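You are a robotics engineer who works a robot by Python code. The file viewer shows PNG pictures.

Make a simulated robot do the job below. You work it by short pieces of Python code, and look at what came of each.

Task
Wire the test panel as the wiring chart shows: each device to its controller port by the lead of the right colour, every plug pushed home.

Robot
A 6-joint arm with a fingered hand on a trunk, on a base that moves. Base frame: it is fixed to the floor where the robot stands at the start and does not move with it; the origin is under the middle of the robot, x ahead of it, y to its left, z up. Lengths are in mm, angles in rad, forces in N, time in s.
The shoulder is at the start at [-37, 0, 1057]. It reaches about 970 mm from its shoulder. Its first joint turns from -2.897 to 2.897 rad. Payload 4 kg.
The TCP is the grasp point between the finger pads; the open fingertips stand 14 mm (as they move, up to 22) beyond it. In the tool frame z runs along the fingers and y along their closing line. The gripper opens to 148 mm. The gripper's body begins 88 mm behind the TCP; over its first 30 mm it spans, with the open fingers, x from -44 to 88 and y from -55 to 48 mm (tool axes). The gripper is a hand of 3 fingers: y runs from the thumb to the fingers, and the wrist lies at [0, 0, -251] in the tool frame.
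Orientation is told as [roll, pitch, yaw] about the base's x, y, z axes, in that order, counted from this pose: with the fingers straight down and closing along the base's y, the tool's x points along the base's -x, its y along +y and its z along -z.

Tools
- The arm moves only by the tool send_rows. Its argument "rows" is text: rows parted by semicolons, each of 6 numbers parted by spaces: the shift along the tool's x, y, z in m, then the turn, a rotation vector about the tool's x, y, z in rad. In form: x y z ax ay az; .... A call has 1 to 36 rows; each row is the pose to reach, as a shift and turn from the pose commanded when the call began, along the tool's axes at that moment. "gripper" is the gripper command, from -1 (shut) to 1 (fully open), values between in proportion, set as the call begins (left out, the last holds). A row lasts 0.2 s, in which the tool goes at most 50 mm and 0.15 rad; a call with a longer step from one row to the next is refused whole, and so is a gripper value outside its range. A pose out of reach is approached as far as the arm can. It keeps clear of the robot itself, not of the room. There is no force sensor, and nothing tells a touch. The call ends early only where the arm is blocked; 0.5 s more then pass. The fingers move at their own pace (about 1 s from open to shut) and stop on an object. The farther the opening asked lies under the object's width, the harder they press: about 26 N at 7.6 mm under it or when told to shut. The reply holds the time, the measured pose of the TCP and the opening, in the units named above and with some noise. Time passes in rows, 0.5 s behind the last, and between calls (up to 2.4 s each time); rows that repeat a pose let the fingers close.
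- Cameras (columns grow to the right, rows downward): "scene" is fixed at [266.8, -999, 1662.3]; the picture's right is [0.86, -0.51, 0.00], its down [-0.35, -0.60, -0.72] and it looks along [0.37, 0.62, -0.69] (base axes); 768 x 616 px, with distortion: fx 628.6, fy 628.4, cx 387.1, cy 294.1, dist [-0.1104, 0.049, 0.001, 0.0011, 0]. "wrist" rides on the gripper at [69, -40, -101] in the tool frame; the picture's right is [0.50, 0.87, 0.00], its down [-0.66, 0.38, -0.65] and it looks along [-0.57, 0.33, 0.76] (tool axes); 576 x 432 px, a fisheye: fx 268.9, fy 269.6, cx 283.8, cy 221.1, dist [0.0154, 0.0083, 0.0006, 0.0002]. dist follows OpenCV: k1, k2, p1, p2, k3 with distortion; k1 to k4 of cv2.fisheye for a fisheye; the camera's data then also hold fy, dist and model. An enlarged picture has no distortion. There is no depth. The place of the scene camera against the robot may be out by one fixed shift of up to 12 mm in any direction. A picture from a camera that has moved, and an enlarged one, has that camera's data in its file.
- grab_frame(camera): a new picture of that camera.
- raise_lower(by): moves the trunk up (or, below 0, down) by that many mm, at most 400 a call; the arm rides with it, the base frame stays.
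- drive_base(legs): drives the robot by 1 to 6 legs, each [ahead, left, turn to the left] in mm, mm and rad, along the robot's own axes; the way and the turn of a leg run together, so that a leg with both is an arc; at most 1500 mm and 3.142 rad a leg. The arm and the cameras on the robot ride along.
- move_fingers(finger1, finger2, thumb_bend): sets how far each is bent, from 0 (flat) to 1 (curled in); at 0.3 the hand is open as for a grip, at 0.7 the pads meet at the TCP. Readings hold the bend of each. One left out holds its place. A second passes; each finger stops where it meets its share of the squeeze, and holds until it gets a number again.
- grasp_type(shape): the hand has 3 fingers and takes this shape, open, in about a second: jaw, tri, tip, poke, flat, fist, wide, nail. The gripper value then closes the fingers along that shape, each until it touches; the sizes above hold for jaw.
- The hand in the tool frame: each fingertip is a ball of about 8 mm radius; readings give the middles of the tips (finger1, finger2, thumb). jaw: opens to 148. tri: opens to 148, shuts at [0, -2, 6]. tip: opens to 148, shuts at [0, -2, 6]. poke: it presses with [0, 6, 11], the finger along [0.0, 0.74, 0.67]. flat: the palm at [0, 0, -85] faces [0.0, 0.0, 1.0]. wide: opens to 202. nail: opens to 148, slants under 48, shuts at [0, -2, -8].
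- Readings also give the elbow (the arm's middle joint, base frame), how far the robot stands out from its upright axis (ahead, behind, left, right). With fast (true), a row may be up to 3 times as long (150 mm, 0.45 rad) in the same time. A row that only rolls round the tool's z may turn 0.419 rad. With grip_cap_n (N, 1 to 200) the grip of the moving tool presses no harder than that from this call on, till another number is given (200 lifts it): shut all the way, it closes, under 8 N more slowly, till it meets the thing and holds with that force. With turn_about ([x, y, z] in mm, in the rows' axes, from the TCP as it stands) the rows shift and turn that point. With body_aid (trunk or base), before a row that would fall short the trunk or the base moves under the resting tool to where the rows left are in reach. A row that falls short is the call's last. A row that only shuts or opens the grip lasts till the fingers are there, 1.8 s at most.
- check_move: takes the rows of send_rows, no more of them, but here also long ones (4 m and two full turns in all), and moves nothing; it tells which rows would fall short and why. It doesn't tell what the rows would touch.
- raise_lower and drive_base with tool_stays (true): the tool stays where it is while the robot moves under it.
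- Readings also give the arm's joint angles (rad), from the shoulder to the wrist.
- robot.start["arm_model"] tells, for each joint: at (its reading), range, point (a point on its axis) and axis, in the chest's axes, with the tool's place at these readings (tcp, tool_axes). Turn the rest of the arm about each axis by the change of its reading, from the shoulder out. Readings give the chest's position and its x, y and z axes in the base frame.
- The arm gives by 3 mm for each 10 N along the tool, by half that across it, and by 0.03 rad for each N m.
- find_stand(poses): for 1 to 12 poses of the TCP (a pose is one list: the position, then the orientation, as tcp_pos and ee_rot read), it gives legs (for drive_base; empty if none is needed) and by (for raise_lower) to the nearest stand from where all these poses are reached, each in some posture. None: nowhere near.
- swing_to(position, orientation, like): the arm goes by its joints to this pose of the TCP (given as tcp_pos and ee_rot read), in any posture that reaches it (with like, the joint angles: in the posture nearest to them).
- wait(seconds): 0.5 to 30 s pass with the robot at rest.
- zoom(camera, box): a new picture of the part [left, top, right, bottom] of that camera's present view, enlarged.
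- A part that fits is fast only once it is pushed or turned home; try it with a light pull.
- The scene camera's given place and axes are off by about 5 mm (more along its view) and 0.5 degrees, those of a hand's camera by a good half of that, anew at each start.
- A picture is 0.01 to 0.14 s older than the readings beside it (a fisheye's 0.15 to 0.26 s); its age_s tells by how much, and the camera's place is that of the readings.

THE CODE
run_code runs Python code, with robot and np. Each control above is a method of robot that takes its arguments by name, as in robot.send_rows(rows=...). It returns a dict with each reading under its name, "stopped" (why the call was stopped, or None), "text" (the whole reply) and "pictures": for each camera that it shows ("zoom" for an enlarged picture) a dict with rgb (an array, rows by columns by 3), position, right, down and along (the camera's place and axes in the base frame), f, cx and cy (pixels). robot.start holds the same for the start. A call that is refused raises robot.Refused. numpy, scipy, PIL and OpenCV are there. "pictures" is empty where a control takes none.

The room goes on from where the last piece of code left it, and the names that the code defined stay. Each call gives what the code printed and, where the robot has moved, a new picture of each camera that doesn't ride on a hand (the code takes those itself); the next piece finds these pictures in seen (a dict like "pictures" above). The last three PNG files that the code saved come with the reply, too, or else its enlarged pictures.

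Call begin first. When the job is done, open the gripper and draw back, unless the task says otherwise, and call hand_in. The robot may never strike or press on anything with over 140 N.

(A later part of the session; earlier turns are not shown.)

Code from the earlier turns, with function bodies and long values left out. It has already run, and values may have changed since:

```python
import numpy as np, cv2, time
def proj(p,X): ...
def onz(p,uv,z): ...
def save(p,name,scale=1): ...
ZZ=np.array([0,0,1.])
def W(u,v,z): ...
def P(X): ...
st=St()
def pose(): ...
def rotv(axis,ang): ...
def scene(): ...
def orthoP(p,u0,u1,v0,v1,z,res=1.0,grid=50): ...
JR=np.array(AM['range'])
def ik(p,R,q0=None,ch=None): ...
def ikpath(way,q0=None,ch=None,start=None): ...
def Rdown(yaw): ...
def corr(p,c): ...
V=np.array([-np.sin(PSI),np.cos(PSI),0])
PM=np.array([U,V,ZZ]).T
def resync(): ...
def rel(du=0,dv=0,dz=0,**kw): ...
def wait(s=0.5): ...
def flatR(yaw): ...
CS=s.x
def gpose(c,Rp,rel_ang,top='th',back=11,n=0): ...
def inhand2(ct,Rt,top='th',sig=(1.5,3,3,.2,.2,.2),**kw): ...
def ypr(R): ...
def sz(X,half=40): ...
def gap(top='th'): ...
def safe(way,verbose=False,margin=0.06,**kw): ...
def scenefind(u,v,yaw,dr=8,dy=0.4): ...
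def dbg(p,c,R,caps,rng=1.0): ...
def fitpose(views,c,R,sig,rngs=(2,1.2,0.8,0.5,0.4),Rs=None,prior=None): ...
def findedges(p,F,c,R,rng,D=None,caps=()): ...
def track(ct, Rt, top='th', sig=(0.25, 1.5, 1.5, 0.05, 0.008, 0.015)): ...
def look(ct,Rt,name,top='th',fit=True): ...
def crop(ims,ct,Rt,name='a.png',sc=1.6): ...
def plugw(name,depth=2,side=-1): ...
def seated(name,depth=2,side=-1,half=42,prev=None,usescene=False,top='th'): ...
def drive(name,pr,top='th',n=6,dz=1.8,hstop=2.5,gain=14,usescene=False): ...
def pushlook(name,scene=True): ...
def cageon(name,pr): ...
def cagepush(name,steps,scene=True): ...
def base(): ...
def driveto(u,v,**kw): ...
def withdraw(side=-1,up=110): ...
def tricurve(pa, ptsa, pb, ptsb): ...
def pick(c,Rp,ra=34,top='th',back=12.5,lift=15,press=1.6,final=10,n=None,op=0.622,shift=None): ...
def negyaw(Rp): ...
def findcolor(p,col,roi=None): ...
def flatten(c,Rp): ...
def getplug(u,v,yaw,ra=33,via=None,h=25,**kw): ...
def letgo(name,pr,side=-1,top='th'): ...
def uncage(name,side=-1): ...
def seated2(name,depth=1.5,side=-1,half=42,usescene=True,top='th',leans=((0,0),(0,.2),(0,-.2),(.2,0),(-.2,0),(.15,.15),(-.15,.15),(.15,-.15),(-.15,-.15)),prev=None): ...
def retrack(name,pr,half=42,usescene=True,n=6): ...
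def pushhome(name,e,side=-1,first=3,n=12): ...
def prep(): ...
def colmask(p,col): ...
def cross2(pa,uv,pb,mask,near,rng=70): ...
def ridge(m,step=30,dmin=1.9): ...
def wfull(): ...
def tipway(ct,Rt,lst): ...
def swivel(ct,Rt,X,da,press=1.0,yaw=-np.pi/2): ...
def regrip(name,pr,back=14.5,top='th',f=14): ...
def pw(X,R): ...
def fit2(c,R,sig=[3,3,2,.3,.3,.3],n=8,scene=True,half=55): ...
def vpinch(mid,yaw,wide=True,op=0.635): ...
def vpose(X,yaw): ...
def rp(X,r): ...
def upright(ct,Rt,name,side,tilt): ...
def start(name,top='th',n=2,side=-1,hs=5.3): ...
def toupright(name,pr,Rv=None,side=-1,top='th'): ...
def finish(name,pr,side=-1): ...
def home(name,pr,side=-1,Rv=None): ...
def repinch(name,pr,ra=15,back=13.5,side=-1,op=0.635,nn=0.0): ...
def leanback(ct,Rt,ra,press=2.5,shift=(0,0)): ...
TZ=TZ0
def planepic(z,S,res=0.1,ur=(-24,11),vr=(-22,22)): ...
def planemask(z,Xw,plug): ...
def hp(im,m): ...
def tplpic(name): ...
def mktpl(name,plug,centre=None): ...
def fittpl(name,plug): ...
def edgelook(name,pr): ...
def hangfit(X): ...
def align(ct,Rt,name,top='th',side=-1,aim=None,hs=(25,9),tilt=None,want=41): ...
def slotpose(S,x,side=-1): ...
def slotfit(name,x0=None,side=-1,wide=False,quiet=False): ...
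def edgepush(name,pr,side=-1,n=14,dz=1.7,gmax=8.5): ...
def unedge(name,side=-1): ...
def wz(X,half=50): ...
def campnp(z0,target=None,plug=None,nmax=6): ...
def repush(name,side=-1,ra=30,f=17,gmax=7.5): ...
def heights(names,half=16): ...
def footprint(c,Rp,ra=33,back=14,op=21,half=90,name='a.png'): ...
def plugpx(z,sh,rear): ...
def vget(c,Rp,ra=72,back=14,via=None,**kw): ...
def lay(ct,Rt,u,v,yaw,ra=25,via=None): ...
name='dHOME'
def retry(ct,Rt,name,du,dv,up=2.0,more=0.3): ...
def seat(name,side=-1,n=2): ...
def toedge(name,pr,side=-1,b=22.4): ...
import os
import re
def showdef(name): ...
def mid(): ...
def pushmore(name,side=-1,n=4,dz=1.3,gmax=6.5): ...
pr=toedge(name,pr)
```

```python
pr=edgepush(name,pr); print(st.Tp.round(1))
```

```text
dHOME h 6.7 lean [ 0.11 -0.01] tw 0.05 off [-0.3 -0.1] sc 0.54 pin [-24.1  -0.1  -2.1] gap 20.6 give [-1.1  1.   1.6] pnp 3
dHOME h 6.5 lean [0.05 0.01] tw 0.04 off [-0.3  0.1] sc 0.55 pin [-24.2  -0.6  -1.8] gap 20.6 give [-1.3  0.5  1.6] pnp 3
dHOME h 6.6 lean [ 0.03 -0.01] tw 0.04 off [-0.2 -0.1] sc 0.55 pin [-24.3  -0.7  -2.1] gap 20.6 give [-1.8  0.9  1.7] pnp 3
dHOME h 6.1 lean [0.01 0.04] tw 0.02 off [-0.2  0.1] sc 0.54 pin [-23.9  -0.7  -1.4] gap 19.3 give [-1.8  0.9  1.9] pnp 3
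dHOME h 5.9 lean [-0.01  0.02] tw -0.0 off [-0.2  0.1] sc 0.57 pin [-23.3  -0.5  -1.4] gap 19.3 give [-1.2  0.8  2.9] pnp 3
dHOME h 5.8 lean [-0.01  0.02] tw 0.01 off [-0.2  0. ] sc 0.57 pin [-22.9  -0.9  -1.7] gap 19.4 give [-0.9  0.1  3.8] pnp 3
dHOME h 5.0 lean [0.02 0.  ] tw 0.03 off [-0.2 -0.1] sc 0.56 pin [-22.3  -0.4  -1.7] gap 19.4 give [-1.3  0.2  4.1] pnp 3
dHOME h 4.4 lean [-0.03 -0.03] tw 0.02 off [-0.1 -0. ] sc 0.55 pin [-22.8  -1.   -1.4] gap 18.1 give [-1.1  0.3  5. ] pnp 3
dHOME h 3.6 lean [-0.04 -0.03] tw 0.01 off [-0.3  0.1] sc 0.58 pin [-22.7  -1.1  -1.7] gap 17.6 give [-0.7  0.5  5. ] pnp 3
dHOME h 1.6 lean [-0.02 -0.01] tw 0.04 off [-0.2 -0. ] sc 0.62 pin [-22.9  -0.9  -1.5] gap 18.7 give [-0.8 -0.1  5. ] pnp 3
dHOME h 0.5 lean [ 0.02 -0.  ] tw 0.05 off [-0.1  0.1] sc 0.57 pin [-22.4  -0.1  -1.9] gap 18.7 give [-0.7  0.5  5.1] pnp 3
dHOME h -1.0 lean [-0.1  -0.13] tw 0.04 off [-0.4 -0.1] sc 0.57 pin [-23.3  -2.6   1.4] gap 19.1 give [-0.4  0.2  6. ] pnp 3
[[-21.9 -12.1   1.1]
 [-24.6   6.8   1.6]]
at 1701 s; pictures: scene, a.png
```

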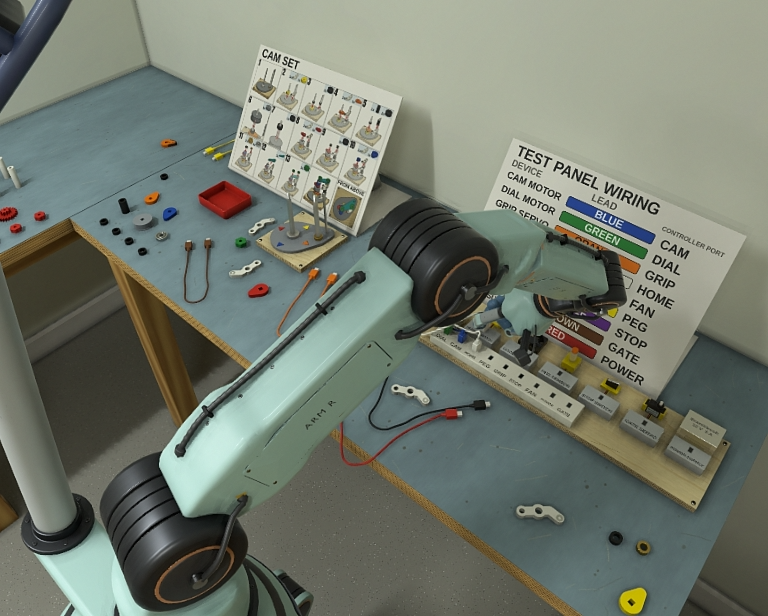

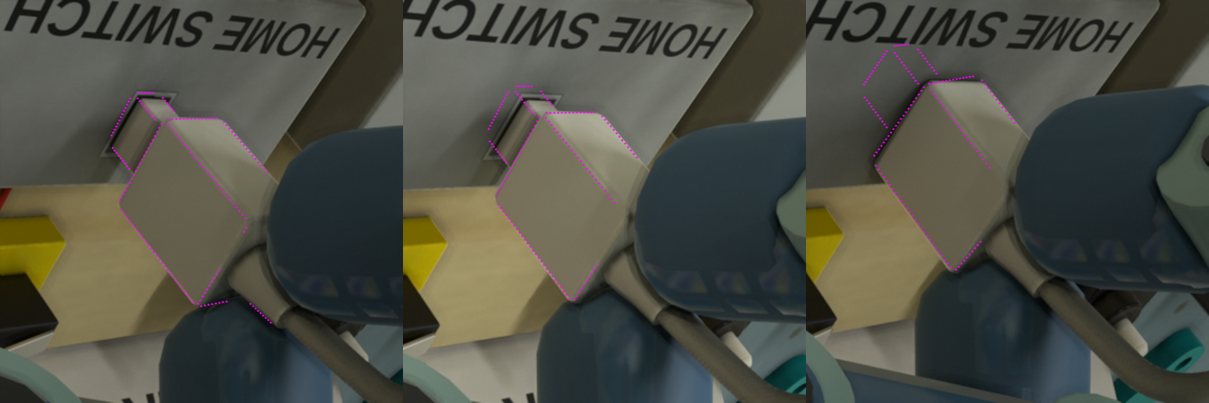

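```python
pr=unedge(name); st.tpl=None; withdraw(); print(P(st.cmd[0]).round(0))
heights(['dHOME','HOME'])
z=sz(W(600,-640,870),90); save(z['rgb'],'a.png')
```

```text
last give 6.7
dHOME h 0.3 lean [0.02 0.04] tw 0.05 off [-0.2  0.2] sc 0.57 pin [-28.6  -1.6  -5.8] gap 46.4 give [-1.1  0.5  1.7] pnp 3
[ 604. -723.  986.]
dHOME [-0.03  0.04  0.18] {'n': 79, 'good': 0.99}
HOME [ 0.04 -0.11  0.36] {'n': 81, 'good': 1.0}
at 1711 s; pictures: scene, b.png, a.png
```

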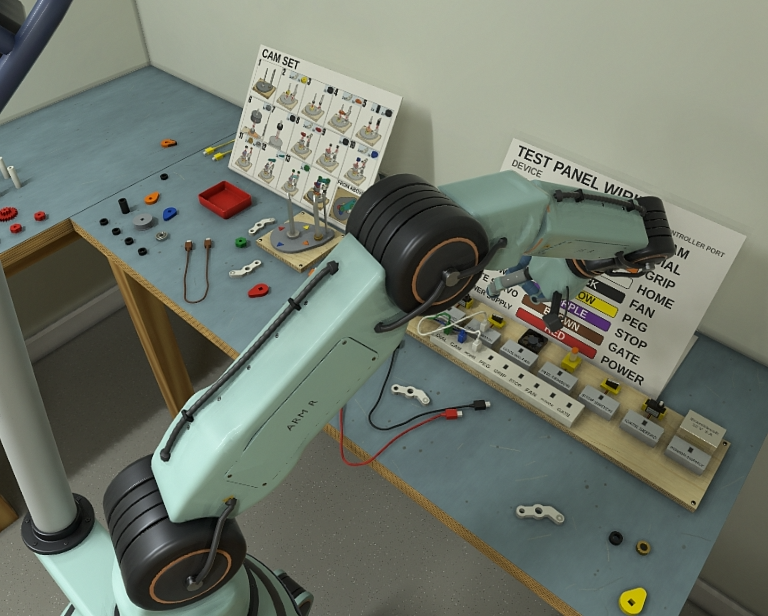

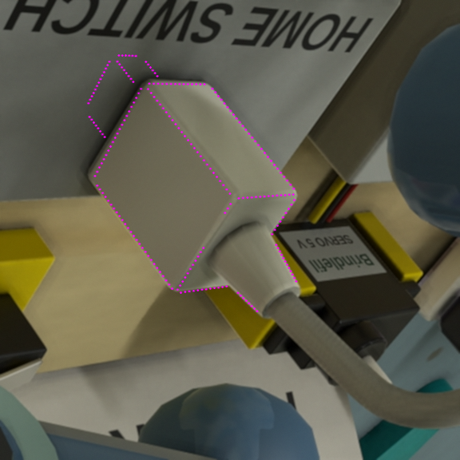

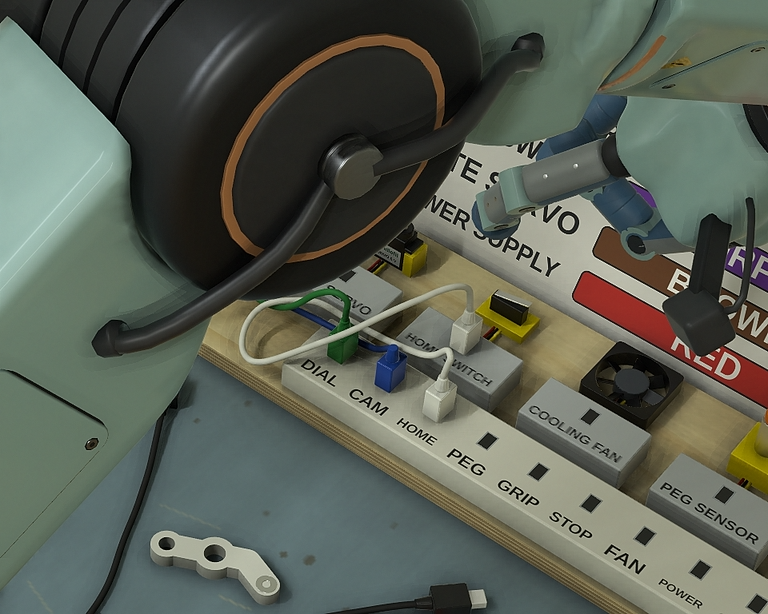

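```python
import types
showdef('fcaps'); print(st.r['fingertips']); print({k:st.r[k] for k in st.r if k not in('text','pictures')})
p,R=st.cmd
z=sz(p+R@np.array([0,-10,-50]),70); 
im=z['rgb'].copy()
for t in [(0,-40,-88),(0,-50,-60),(0,-30,-40),(0,0,-30),(0,0,0),(0,0,-88)]:
    q=proj(z,pose()[0]+pose()[1]@np.array(t)).astype(int); cv2.circle(im,tuple(q),3,(255,0,0),-1); cv2.putText(im,str(t[1:]),(q[0]+4,q[1]),0,0.4,(255,255,0),1)
save(im,'a.png'); save(wfull()['rgb'],'b.png',1.5)
```

```text
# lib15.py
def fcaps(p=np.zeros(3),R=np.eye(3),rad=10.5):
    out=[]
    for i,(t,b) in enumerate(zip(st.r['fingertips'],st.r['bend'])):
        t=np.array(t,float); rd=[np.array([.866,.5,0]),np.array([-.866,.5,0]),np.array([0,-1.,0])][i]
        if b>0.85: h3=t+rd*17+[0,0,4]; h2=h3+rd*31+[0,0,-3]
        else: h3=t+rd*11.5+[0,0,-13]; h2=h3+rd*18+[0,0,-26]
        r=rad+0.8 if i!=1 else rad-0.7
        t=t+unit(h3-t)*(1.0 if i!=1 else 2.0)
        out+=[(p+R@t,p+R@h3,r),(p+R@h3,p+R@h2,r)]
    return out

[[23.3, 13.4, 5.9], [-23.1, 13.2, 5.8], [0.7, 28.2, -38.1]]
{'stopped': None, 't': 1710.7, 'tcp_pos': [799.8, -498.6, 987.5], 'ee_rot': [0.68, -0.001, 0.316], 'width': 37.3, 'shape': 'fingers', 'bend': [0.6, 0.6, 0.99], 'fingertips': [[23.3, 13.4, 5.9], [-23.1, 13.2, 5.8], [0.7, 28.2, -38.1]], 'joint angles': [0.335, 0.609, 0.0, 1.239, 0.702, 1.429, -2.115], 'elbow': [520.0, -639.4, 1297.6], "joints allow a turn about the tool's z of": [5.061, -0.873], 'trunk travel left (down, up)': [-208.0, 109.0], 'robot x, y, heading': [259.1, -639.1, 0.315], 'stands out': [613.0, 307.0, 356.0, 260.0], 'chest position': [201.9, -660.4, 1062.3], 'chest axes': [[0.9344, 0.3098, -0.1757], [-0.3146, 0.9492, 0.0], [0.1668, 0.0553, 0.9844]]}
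at 1711 s; pictures: a.png, b.png
```

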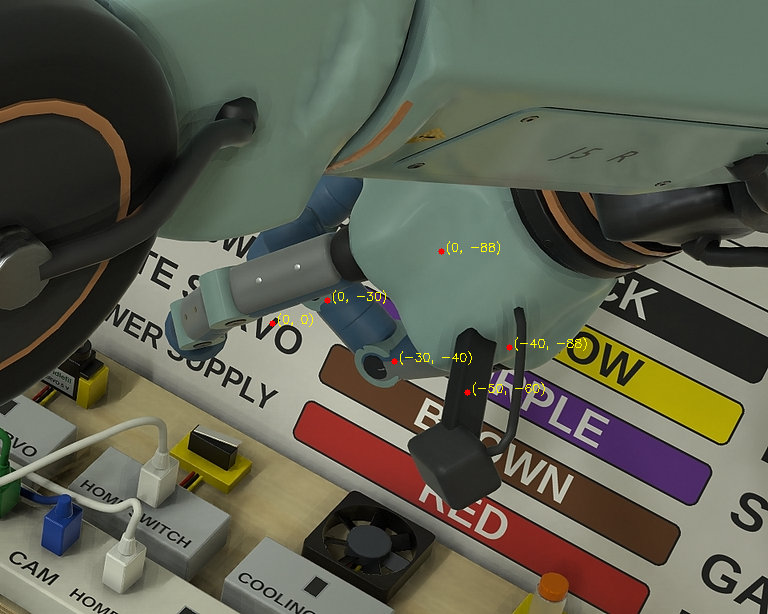

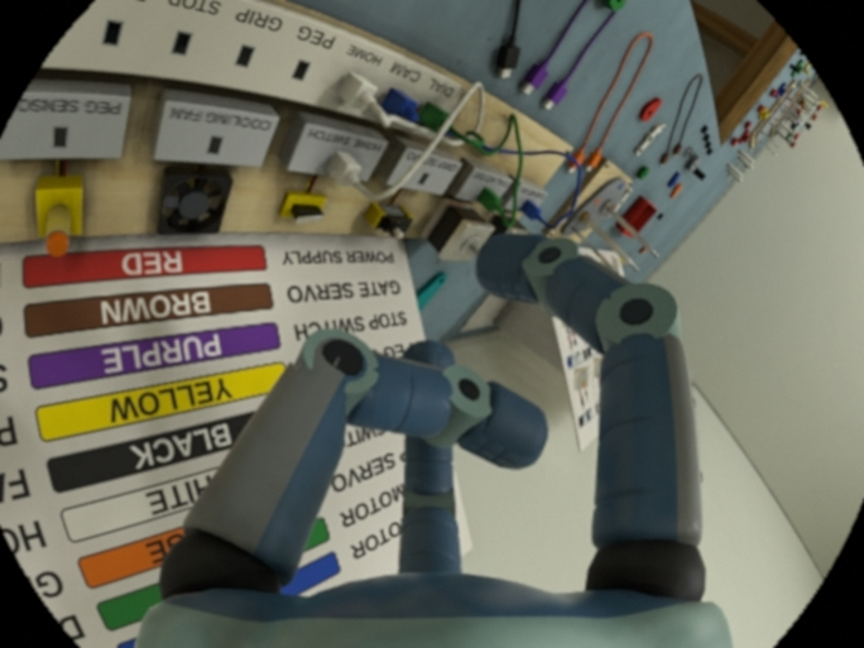

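```python
za=wz(W(585,-630,885),75)
safe([(W(590,-600,1000),Rdown(0))],free=True); wait(0.5)
zb=wz(W(585,-625,885),95)
save(za['rgb'],'a.png',1.4); save(zb['rgb'],'b.png',1.4)
save(orthoP(zb,500,690,-740,-480,895,0.3,20),'c.png')
```

```text
at 1713 s; pictures: scene, a.png, b.png, c.png
```

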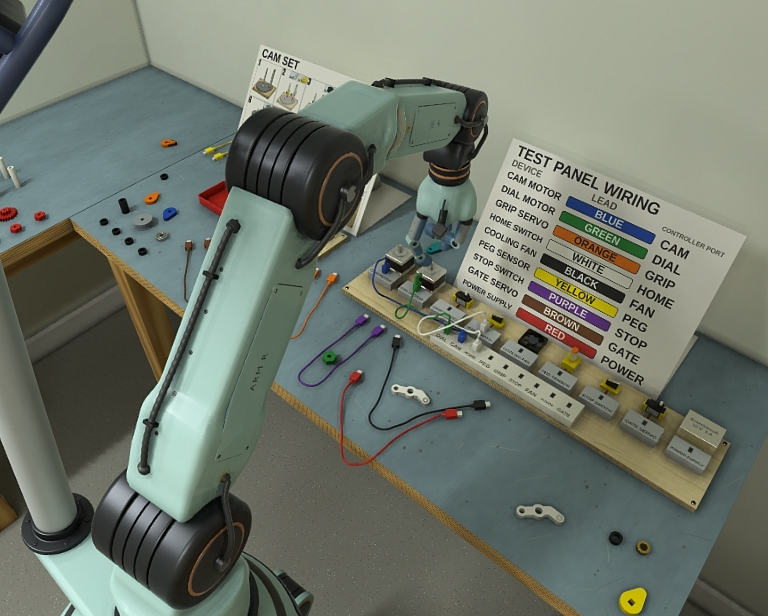

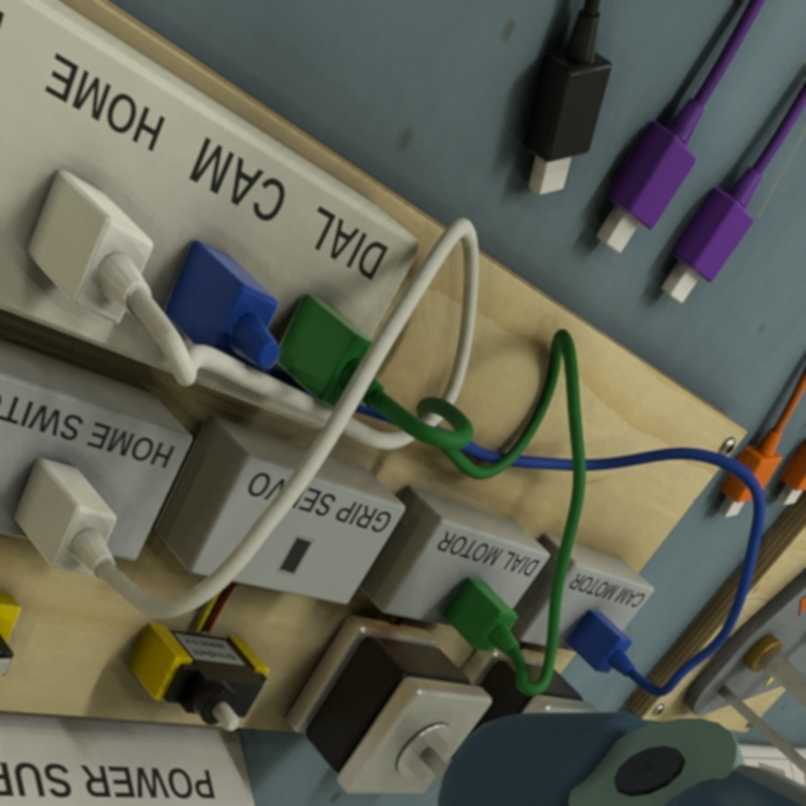

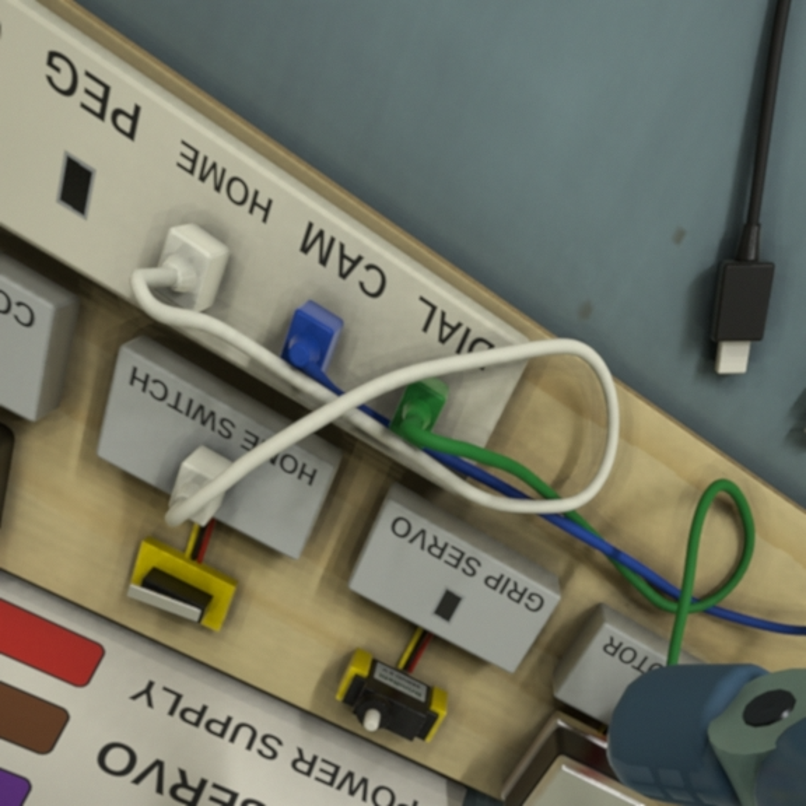

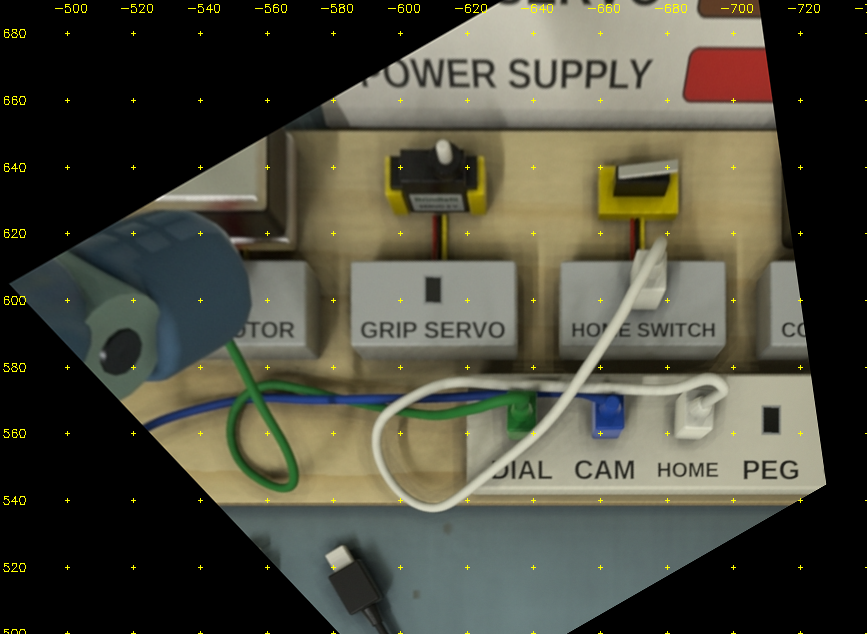

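```python
s=corr(scene(),CS)
for uv in [(70,220),(0,240),(85,262),(160,408),(208,152),(215,158),(235,135)]:
    print(uv,P(onz(s,uv,TZ)).round(0),P(onz(s,uv,0)).round(0))
z=sz(W(720,200,TZ),45); save(z['rgb'],'a.png')
save(orthoP(s,250,950,-350,550,TZ,1.0,50),'b.png')
```

```text
(70, 220) [312. 225. 821.] [ 673. 1457.    0.]
(0, 240) [171. 282. 821.] [ 394. 1569.    0.]
(85, 262) [260.  65. 821.] [ 571. 1140.    0.]
(160, 408) [ 152. -367.  821.] [357. 288.   0.]
(208, 152) [694. 214. 821.] [1428. 1434.    0.]
(215, 158) [688. 176. 821.] [1416. 1360.    0.]
(235, 135) [794. 227. 821.] [1624. 1461.    0.]
at 1713 s; pictures: a.png, b.png
```

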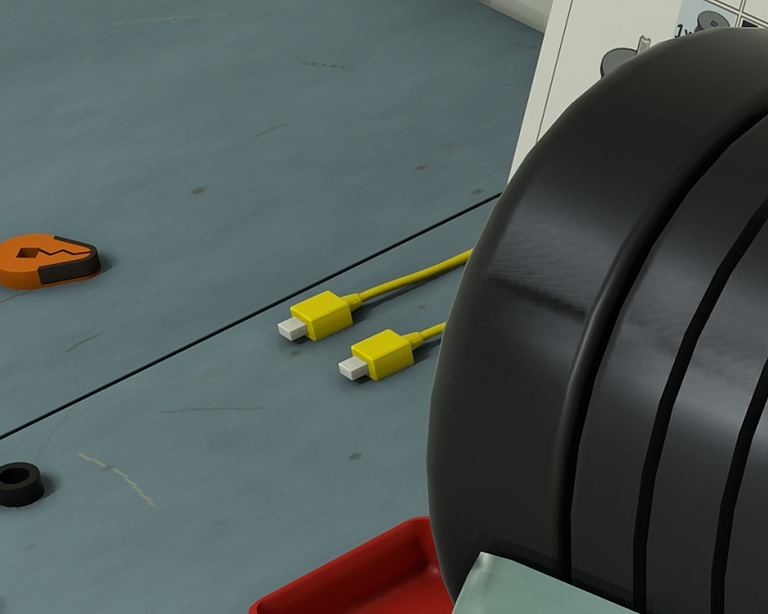

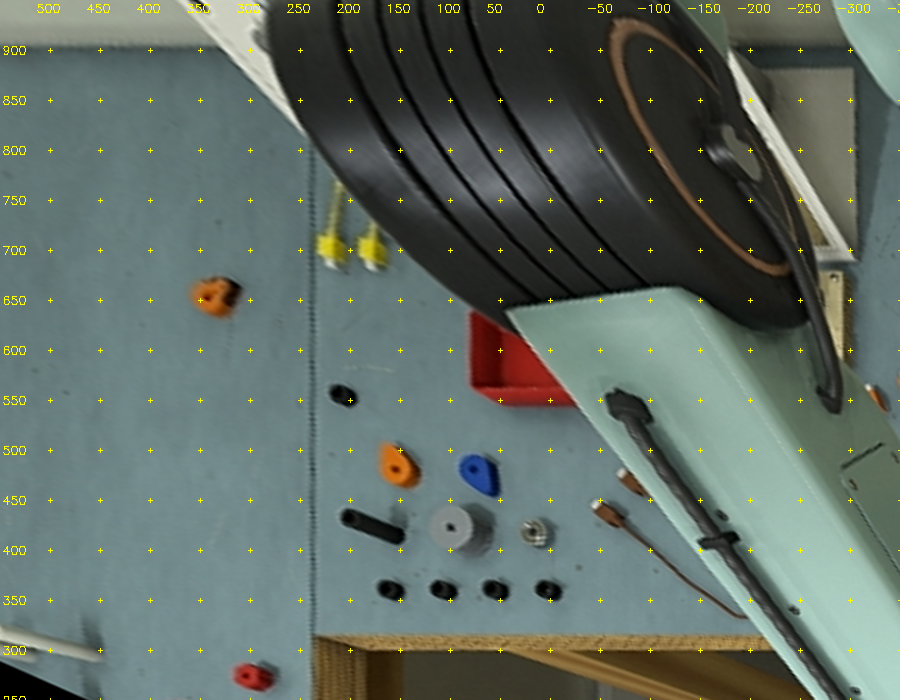

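```python
open('lib25.py','w').write('''
def pushmore(name,side=-1,n=4,dz=1.3,gmax=6.5):
    pass
''')
safe([(W(500,-600,1120),Rdown(0))],free=True); print(st.r['stands out'])
driveto(46,-400); driveto(80,-160)
print(st.r['chest position'],P(np.array(st.r['chest position'])).round(0),st.r['trunk travel left (down, up)'])
```

```text
[511.0, 307.0, 356.0, 260.0]
base [  50.63 -400.37    0.01] tcp [ 498. -310. 1121.] [511.0, 307.0, 356.0, 260.0]
base [  81.72 -161.52   -0.  ] tcp [ 529.  -72. 1121.] [511.0, 307.0, 356.0, 260.0]
[62.7, -147.9, 1062.7] [  13. -160. 1063.] [-208.0, 109.0]
at 1721 s; pictures: scene
```

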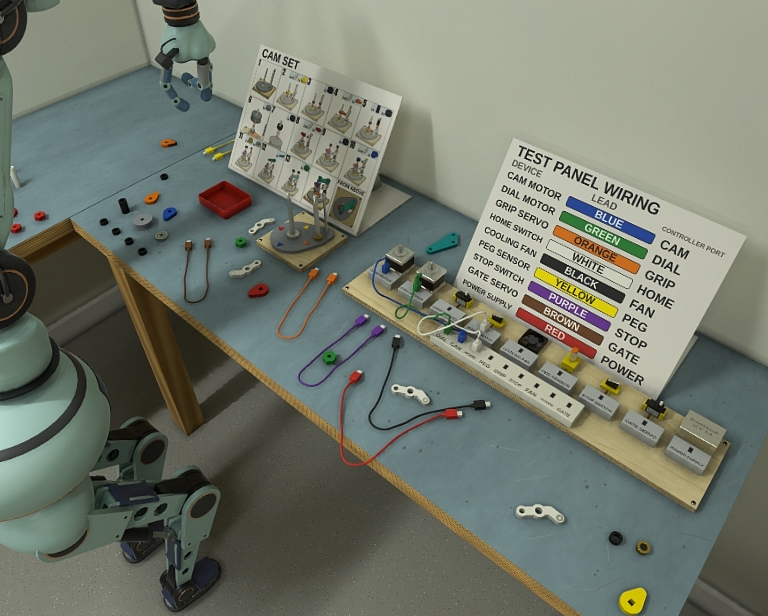

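```python
cA,RA=scenefind(690,209,np.pi); iA=st.im; cB,RB=scenefind(688,168,np.pi); save(np.hstack([iA,st.im]),'a.png',0.7)
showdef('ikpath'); print(JR.T)
for c,Rp in [(cA,RA),(cB,RB)]:
    for ra in (72,90,100,110,120):
        p,R=gpose(c,flatR(negyaw(Rp)),ra,'th',14,3)
        q=ikpath([(W(560,150,1050),Rdown(-0.8)),(W(600,180,1000),Rdown(-2.0)),(p+ZZ*150,R),(p,R)],start=st.cmd); print(ra,q[-1].round(2),q[:,7].max().round(4), ypr(R))
```

```text
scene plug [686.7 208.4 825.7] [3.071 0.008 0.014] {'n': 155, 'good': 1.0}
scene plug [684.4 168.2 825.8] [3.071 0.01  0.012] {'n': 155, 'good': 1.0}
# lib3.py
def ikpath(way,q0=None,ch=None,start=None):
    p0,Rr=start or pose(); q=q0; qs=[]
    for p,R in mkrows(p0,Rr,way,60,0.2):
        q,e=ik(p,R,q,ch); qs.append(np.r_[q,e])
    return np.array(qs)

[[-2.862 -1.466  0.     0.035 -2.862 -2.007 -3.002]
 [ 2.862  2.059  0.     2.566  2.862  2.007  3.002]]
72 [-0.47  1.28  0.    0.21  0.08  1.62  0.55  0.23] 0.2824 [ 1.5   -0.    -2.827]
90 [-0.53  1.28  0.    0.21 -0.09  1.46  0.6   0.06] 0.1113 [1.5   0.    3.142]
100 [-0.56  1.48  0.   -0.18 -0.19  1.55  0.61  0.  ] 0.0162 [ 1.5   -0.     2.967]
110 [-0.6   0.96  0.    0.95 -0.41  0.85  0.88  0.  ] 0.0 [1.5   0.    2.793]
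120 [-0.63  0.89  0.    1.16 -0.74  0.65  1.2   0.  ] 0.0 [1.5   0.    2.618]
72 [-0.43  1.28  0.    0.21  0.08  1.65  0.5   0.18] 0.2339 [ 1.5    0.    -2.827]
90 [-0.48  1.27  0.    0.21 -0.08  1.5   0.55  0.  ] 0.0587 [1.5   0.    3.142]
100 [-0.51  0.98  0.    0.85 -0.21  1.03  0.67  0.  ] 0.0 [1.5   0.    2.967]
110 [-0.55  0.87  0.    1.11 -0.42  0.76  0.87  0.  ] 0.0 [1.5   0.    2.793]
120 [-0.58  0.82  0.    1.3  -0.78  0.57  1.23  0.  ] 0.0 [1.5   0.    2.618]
at 1721 s; pictures: a.png
```

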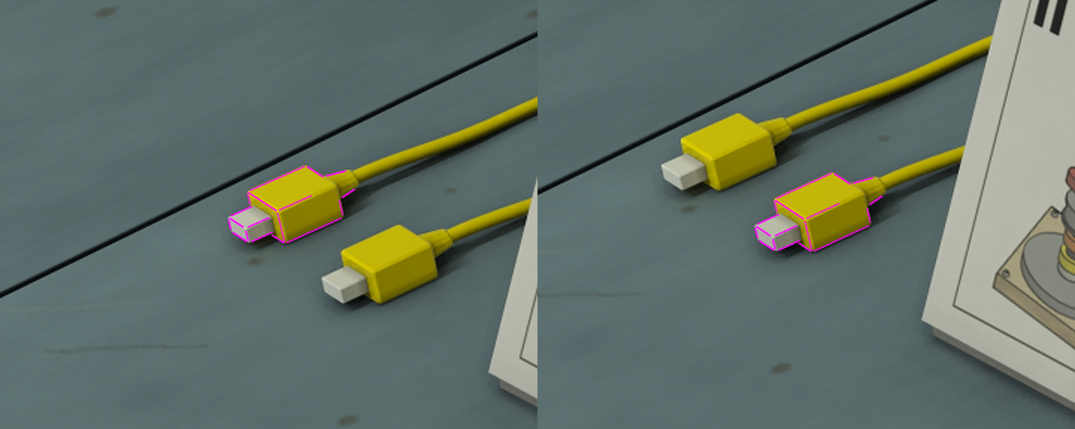

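```python
Rv=rotv(V,-0.3)@Rdown(-1.4)
print(P(Rv[:,2]).round(2))
ct,Rt=vget(cA,RA,ra=110,back=14,via=[(W(560,150,1050),Rv),(W(640,205,950),Rv)])
```

```text
[ 0.3   0.   -0.96]
plug [687.2 206.1 826.5] [3.093 0.001 0.007] {'n': 152, 'good': 0.99} low 0.7 e [-0.6  1.2  0.8]
ez [1.  0.9 0.5] at table 3.7 6 30.0; 8 27.5; 26.0
sh [  2.1  -10.04   4.06] ang 110.4 ax_x 0.081 n_x 0.165 {'n': 110, 'good': 0.93} tips in plug frame [[-13.8, -13.3, 5.4], [-14.8, 12.6, 3.4]]
at 1742 s; pictures: scene, b.png
```

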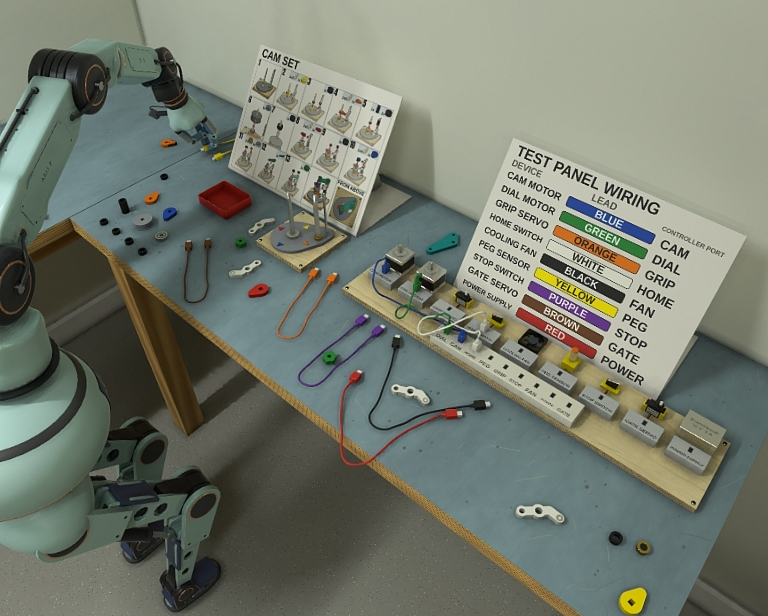

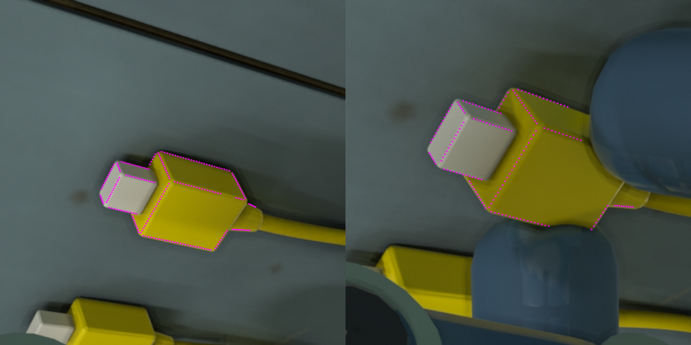

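```python
R0=st.cmd[1]; R1=rotv(V,-0.1)@R0
safe([(W(680,210,960),R1)],step=20); wait(0.5); ct,Rt=inhand2(ct,Rt); print(gap()); i0=st.im
save(np.hstack([cv2.resize(i0,(432,432)),wfull()['rgb']]),'a.png')
```

```text
sh [ 1.92 -9.96  3.94] ang 112.0 ax_x 0.081 n_x 0.179 {'n': 110, 'good': 0.99} tips in plug frame [[-13.6, -13.4, 5.9], [-14.6, 12.5, 3.5]]
26.021145247663483
at 1745 s; pictures: scene, a.png
```

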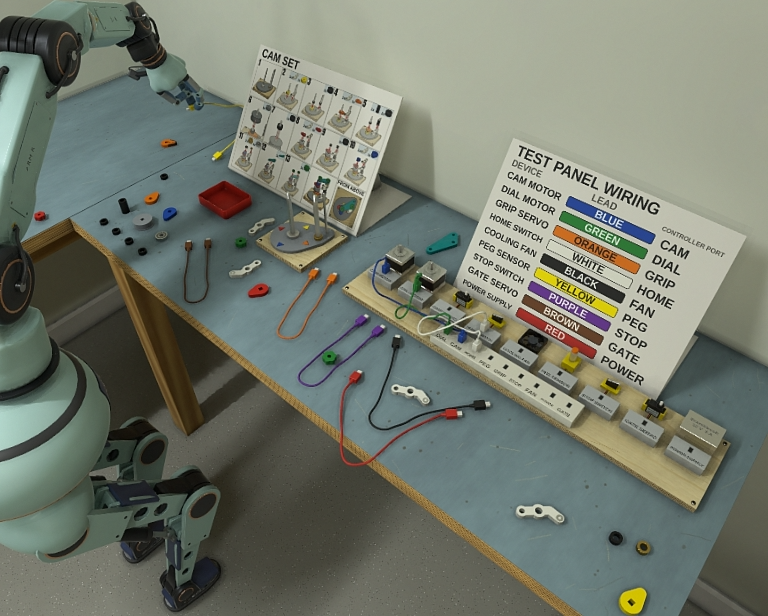

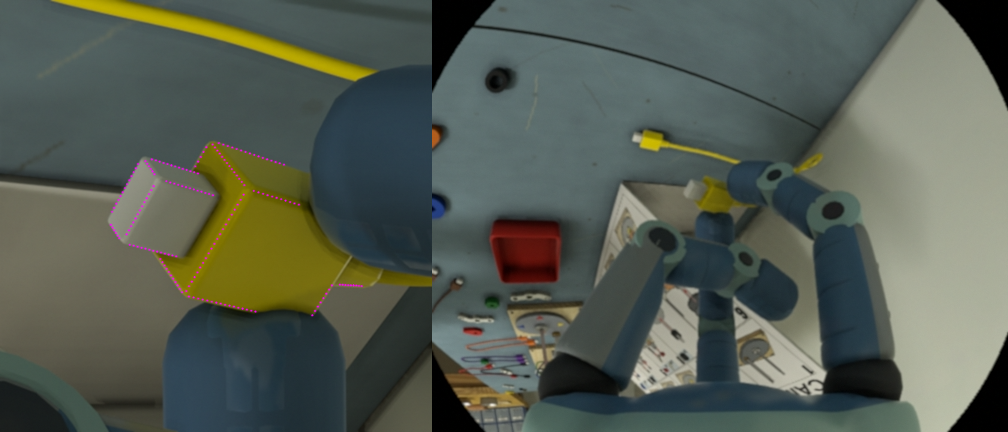

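```python
wait(10); ct,Rt=inhand2(ct,Rt); print(gap())
R1=rotv(V,-0.2)@R0
safe([(W(660,210,1060),R1)],step=20); wait(0.5); ct,Rt=inhand2(ct,Rt); print(gap()); i0=st.im
save(np.hstack([cv2.resize(i0,(432,432)),wfull()['rgb']]),'a.png')
```

```text
sh [ 1.93 -9.97  3.89] ang 112.2 ax_x 0.081 n_x 0.18 {'n': 109, 'good': 0.99} tips in plug frame [[-13.7, -13.4, 5.9], [-14.6, 12.5, 3.5]]
26.021145247663483
sh [  2.08 -10.     3.54] ang 113.6 ax_x 0.088 n_x 0.178 {'n': 109, 'good': 0.96} tips in plug frame [[-13.7, -13.3, 5.9], [-14.8, 12.6, 3.5]]
26.021145247663483
at 1757 s; pictures: scene, a.png
```

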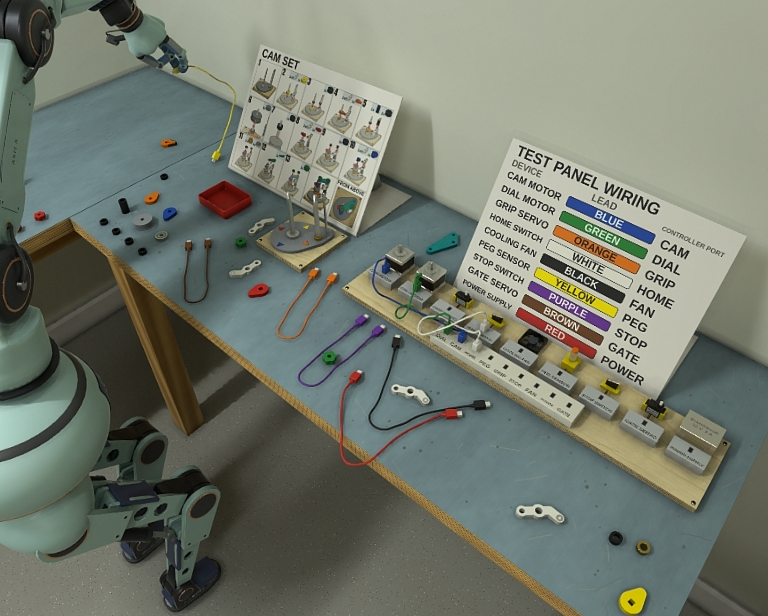

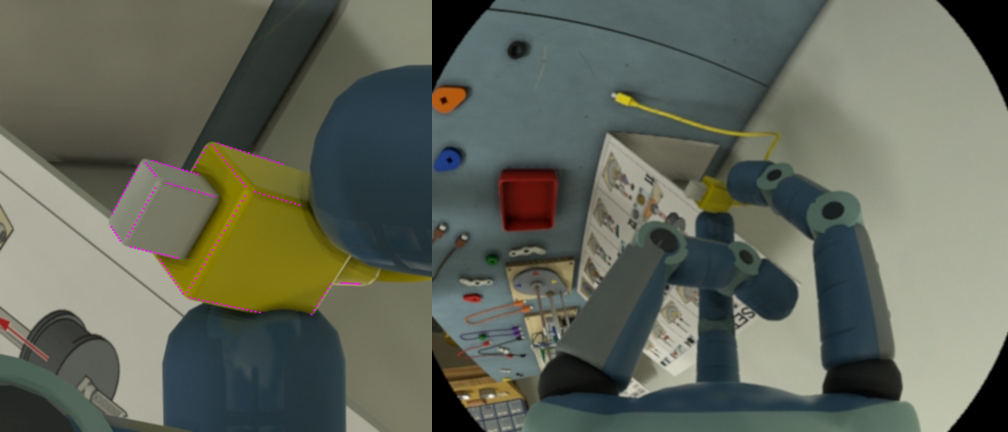

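```python
safe([(W(620,200,1150),R1),(W(580,195,1230),R1)],step=15); wait(0.5)
safe([(W(480,170,1270),R1),(W(400,120,1280),R1)],step=15); wait(1); ct,Rt=inhand2(ct,Rt); print(gap()); i0=st.im
save(np.hstack([cv2.resize(i0,(432,432)),wfull()['rgb']]),'a.png')
```

```text
.1]
ee_rot: [0.549, 0.012, -1.295]
width: 37.3
shape: fingers
bend: [0.7, 0.71, 1.0]
fingertips: [[8.8, 3.4, 4.4], [-6.4, 4.2, 1.6], [0.5, 26.9, -44.0]]
joint angles: [-1.066, -0.106, 0.0, 1.508, -0.637, 1.389, 1.117]
elbow: [153.2, -118.8, 1427.1]
out of reach, approached as far as the arm can: row 14 (row 14: the arm would meet the robot's body; short by 4.0 mm and 0.0 rad)
joints allow a turn about the tool's z of: [1.745, -4.014]
trunk travel left (down, up): [-208.0, 109.0]
robot x, y, heading: [128.1, -127.9, 0.313]
stands out: [357.0, 307.0, 386.0, 260.0]
chest position: [62.7, -147.8, 1062.8]
chest axes: [[0.9354, 0.3068, -0.1758], [-0.3116, 0.9502, -0.0001], [0.167, 0.0549, 0.9844]]
Traceback (most recent call last):
  File "code268", line 2, in <module>
    safe([(W(480,170,1270),R1),(W(400,120,1280),R1)],step=15); wait(1); ct,Rt=inhand2(ct,Rt); print(gap()); i0=st.im
    ~~~~^^^^^^^^^^^^^^^^^^^^^^^^^^^^^^^^^^^^^^^^^^^^^^^^^^^^^
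RuntimeError: stopped
at 1764 s; pictures: scene
```

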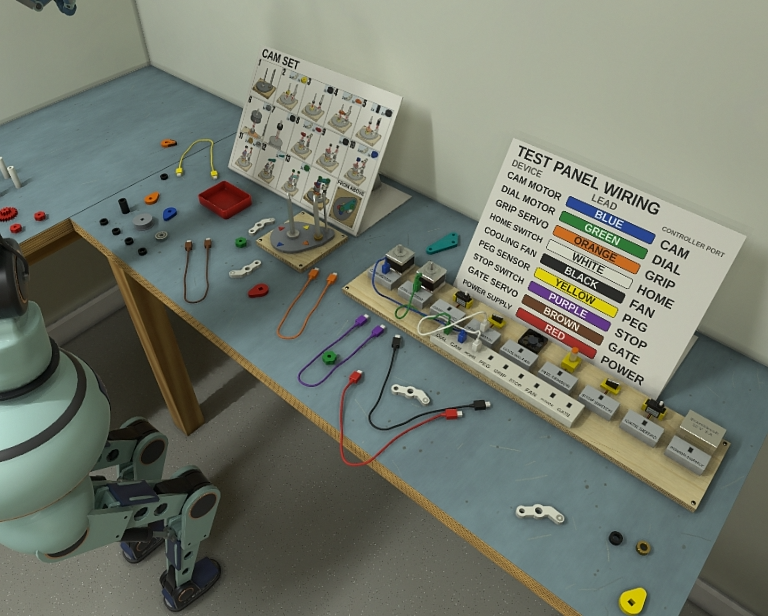

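```python
s=corr(scene(),CS); z=sz(W(640,170,TZ),50); save(z['rgb'],'a.png')
save(orthoP(z,480,860,0,380,TZ+4,0.5,20),'b.png'); print(P(st.cmd[0]).round(0))
```

```text
[ 416.  128. 1279.]
at 1764 s; pictures: a.png, b.png
```

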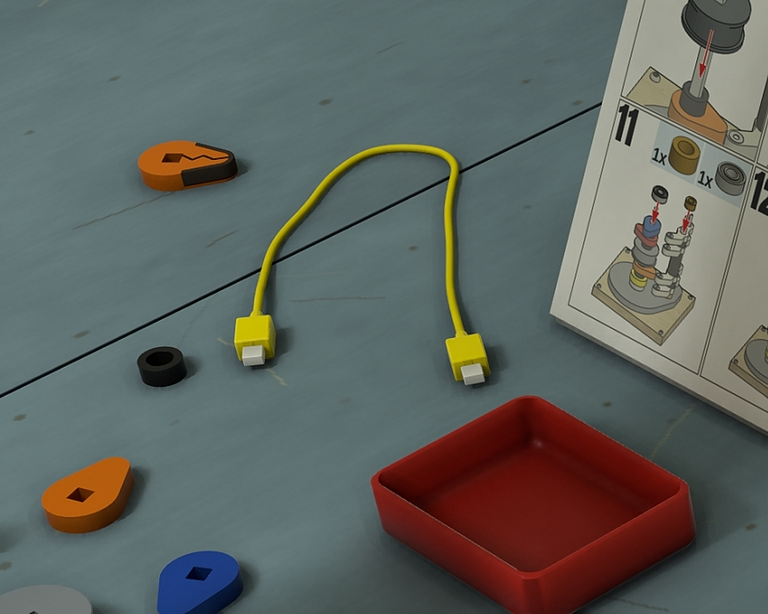

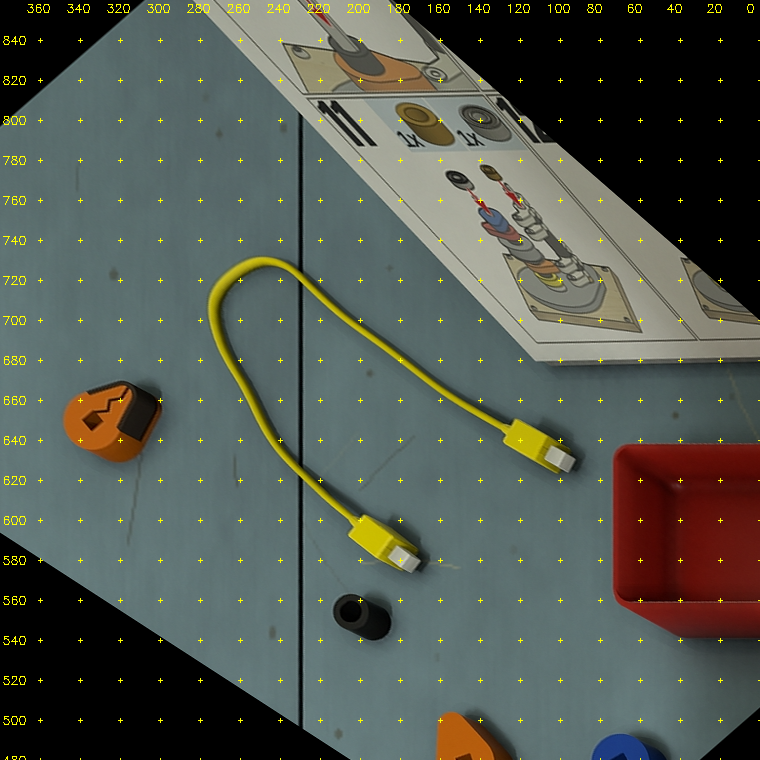

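```python
cA,RA=scenefind(584,184,-2.2); save(st.im,'a.png',0.6)
ct,Rt=vget(cA,RA,ra=86,back=13,press=2.2,via=[(W(480,150,1200),st.cmd[1]),(W(560,170,1000),Rdown(-0.9))])
```

```text
scene plug [582.3 179.4 825.7] [-2.245  0.011  0.004] {'n': 146, 'good': 0.9}
[[-1.1   0.14  0.    1.41 -0.86  1.59  2.56  0.  ]
 [-1.04  0.21  0.    1.41 -0.87  1.49  2.58  0.  ]
 [-0.97  0.23  0.    1.45 -0.8   1.38  2.4   0.  ]
 [-0.91  0.28  0.    1.46 -0.73  1.28  2.22  0.  ]
 [-0.85  0.34  0.    1.44 -0.66  1.21  2.01  0.  ]
 [-0.8   0.41  0.    1.4  -0.58  1.16  1.79  0.  ]
 [-0.75  0.51  0.    1.33 -0.51  1.15  1.57  0.  ]
 [-0.73  0.52  0.    1.34 -0.46  1.1   1.35  0.  ]
 [-0.7   0.53  0.    1.34 -0.41  1.07  1.12  0.  ]
 [-0.68  0.56  0.    1.32 -0.35  1.05  0.88  0.  ]
 [-0.65  0.59  0.    1.29 -0.29  1.05  0.64  0.  ]
 [-0.63  0.63  0.    1.25 -0.23  1.07  0.4   0.  ]
 [-0.62  0.68  0.    1.19 -0.19  1.11  0.17  0.  ]
 [-0.6   0.74  0.    1.12 -0.15  1.16 -0.05  0.  ]
 [-0.59  0.8   0.    1.03 -0.13  1.23 -0.26  0.  ]] [-0.59  0.8   0.    1.03 -0.13  1.23 -0.26  0.  ]
Traceback (most recent call last):
  File "code270", line 2, in <module>
    ct,Rt=vget(cA,RA,ra=86,back=13,press=2.2,via=[(W(480,150,1200),st.cmd[1]),(W(560,170,1000),Rdown(-0.9))])
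          ~~~~^^^^^^^^^^^^^^^^^^^^^^^^^^^^^^^^^^^^^^^^^^^^^^^^^^^^^^^^^^^^^^^^^^^^^^^^^^^^^^^^^^^^^^^^^^^^^^^
RuntimeError: path not safe
at 1766 s; pictures: scene, a.png
```

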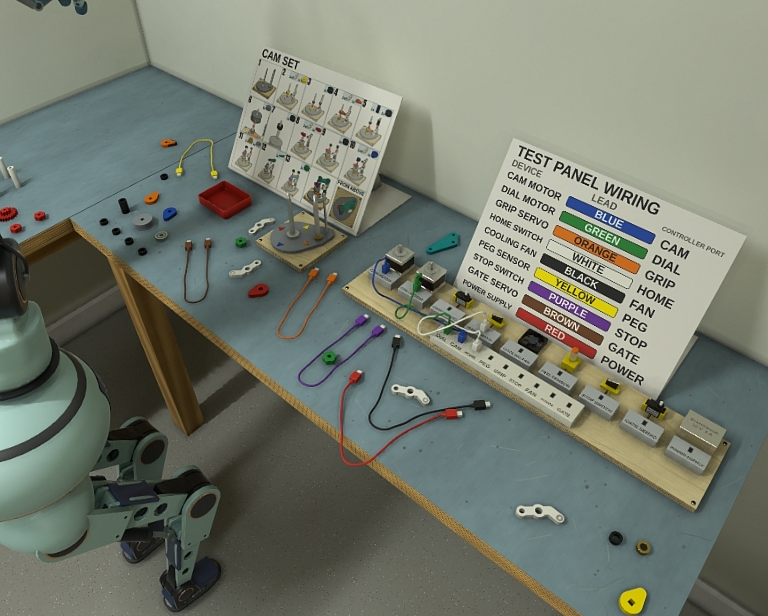

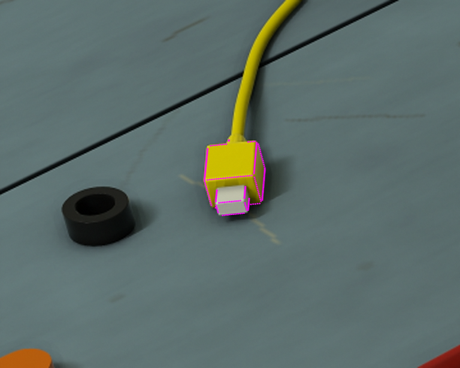

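```python
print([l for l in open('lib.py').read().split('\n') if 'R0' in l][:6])
R0=np.diag([-1.,1,-1]); wait(0.5); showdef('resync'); resync()
print(P(st.cmd[0]).round(0),(PM.T@st.cmd[1]).round(2), ik(*st.cmd)[0].round(2), st.r['joint angles'])
glob=set()
for fn_ in [f for f in os.listdir('.') if f.startswith('lib')]:
    for m in re.finditer(r'^([A-Za-z_][A-Za-z0-9_,]*)=',open(fn_).read(),flags=re.M): glob|=set(m.group(1).split(','))
print(sorted(glob))
```

```text
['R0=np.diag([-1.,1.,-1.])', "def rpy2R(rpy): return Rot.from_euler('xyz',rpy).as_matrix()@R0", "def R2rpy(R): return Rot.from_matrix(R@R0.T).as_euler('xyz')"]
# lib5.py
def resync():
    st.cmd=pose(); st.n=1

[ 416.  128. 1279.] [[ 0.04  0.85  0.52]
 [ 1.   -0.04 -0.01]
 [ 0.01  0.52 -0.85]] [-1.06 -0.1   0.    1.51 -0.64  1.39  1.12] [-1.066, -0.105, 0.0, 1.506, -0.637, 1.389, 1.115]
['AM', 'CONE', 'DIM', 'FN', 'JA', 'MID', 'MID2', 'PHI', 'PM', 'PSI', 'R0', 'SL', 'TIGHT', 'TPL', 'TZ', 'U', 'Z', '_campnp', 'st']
at 1766 s; pictures: scene
```

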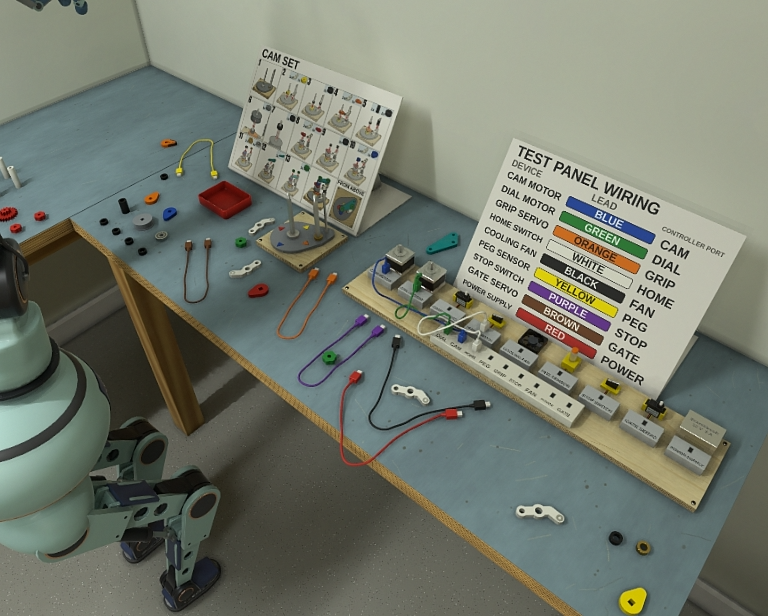

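```python
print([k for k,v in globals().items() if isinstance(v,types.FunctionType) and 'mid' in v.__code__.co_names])
ct,Rt=vget(cA,RA,ra=86,back=13,press=2.2,via=[(W(480,150,1200),st.cmd[1]),(W(560,170,1000),Rdown(-0.9))])
```

```text
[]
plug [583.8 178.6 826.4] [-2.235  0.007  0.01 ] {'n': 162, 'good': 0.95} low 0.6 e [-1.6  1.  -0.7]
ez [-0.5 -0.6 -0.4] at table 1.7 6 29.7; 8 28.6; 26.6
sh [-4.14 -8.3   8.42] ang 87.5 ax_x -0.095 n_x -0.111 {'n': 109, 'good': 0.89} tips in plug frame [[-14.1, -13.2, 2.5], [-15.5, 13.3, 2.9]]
at 1785 s; pictures: scene, b.png
```

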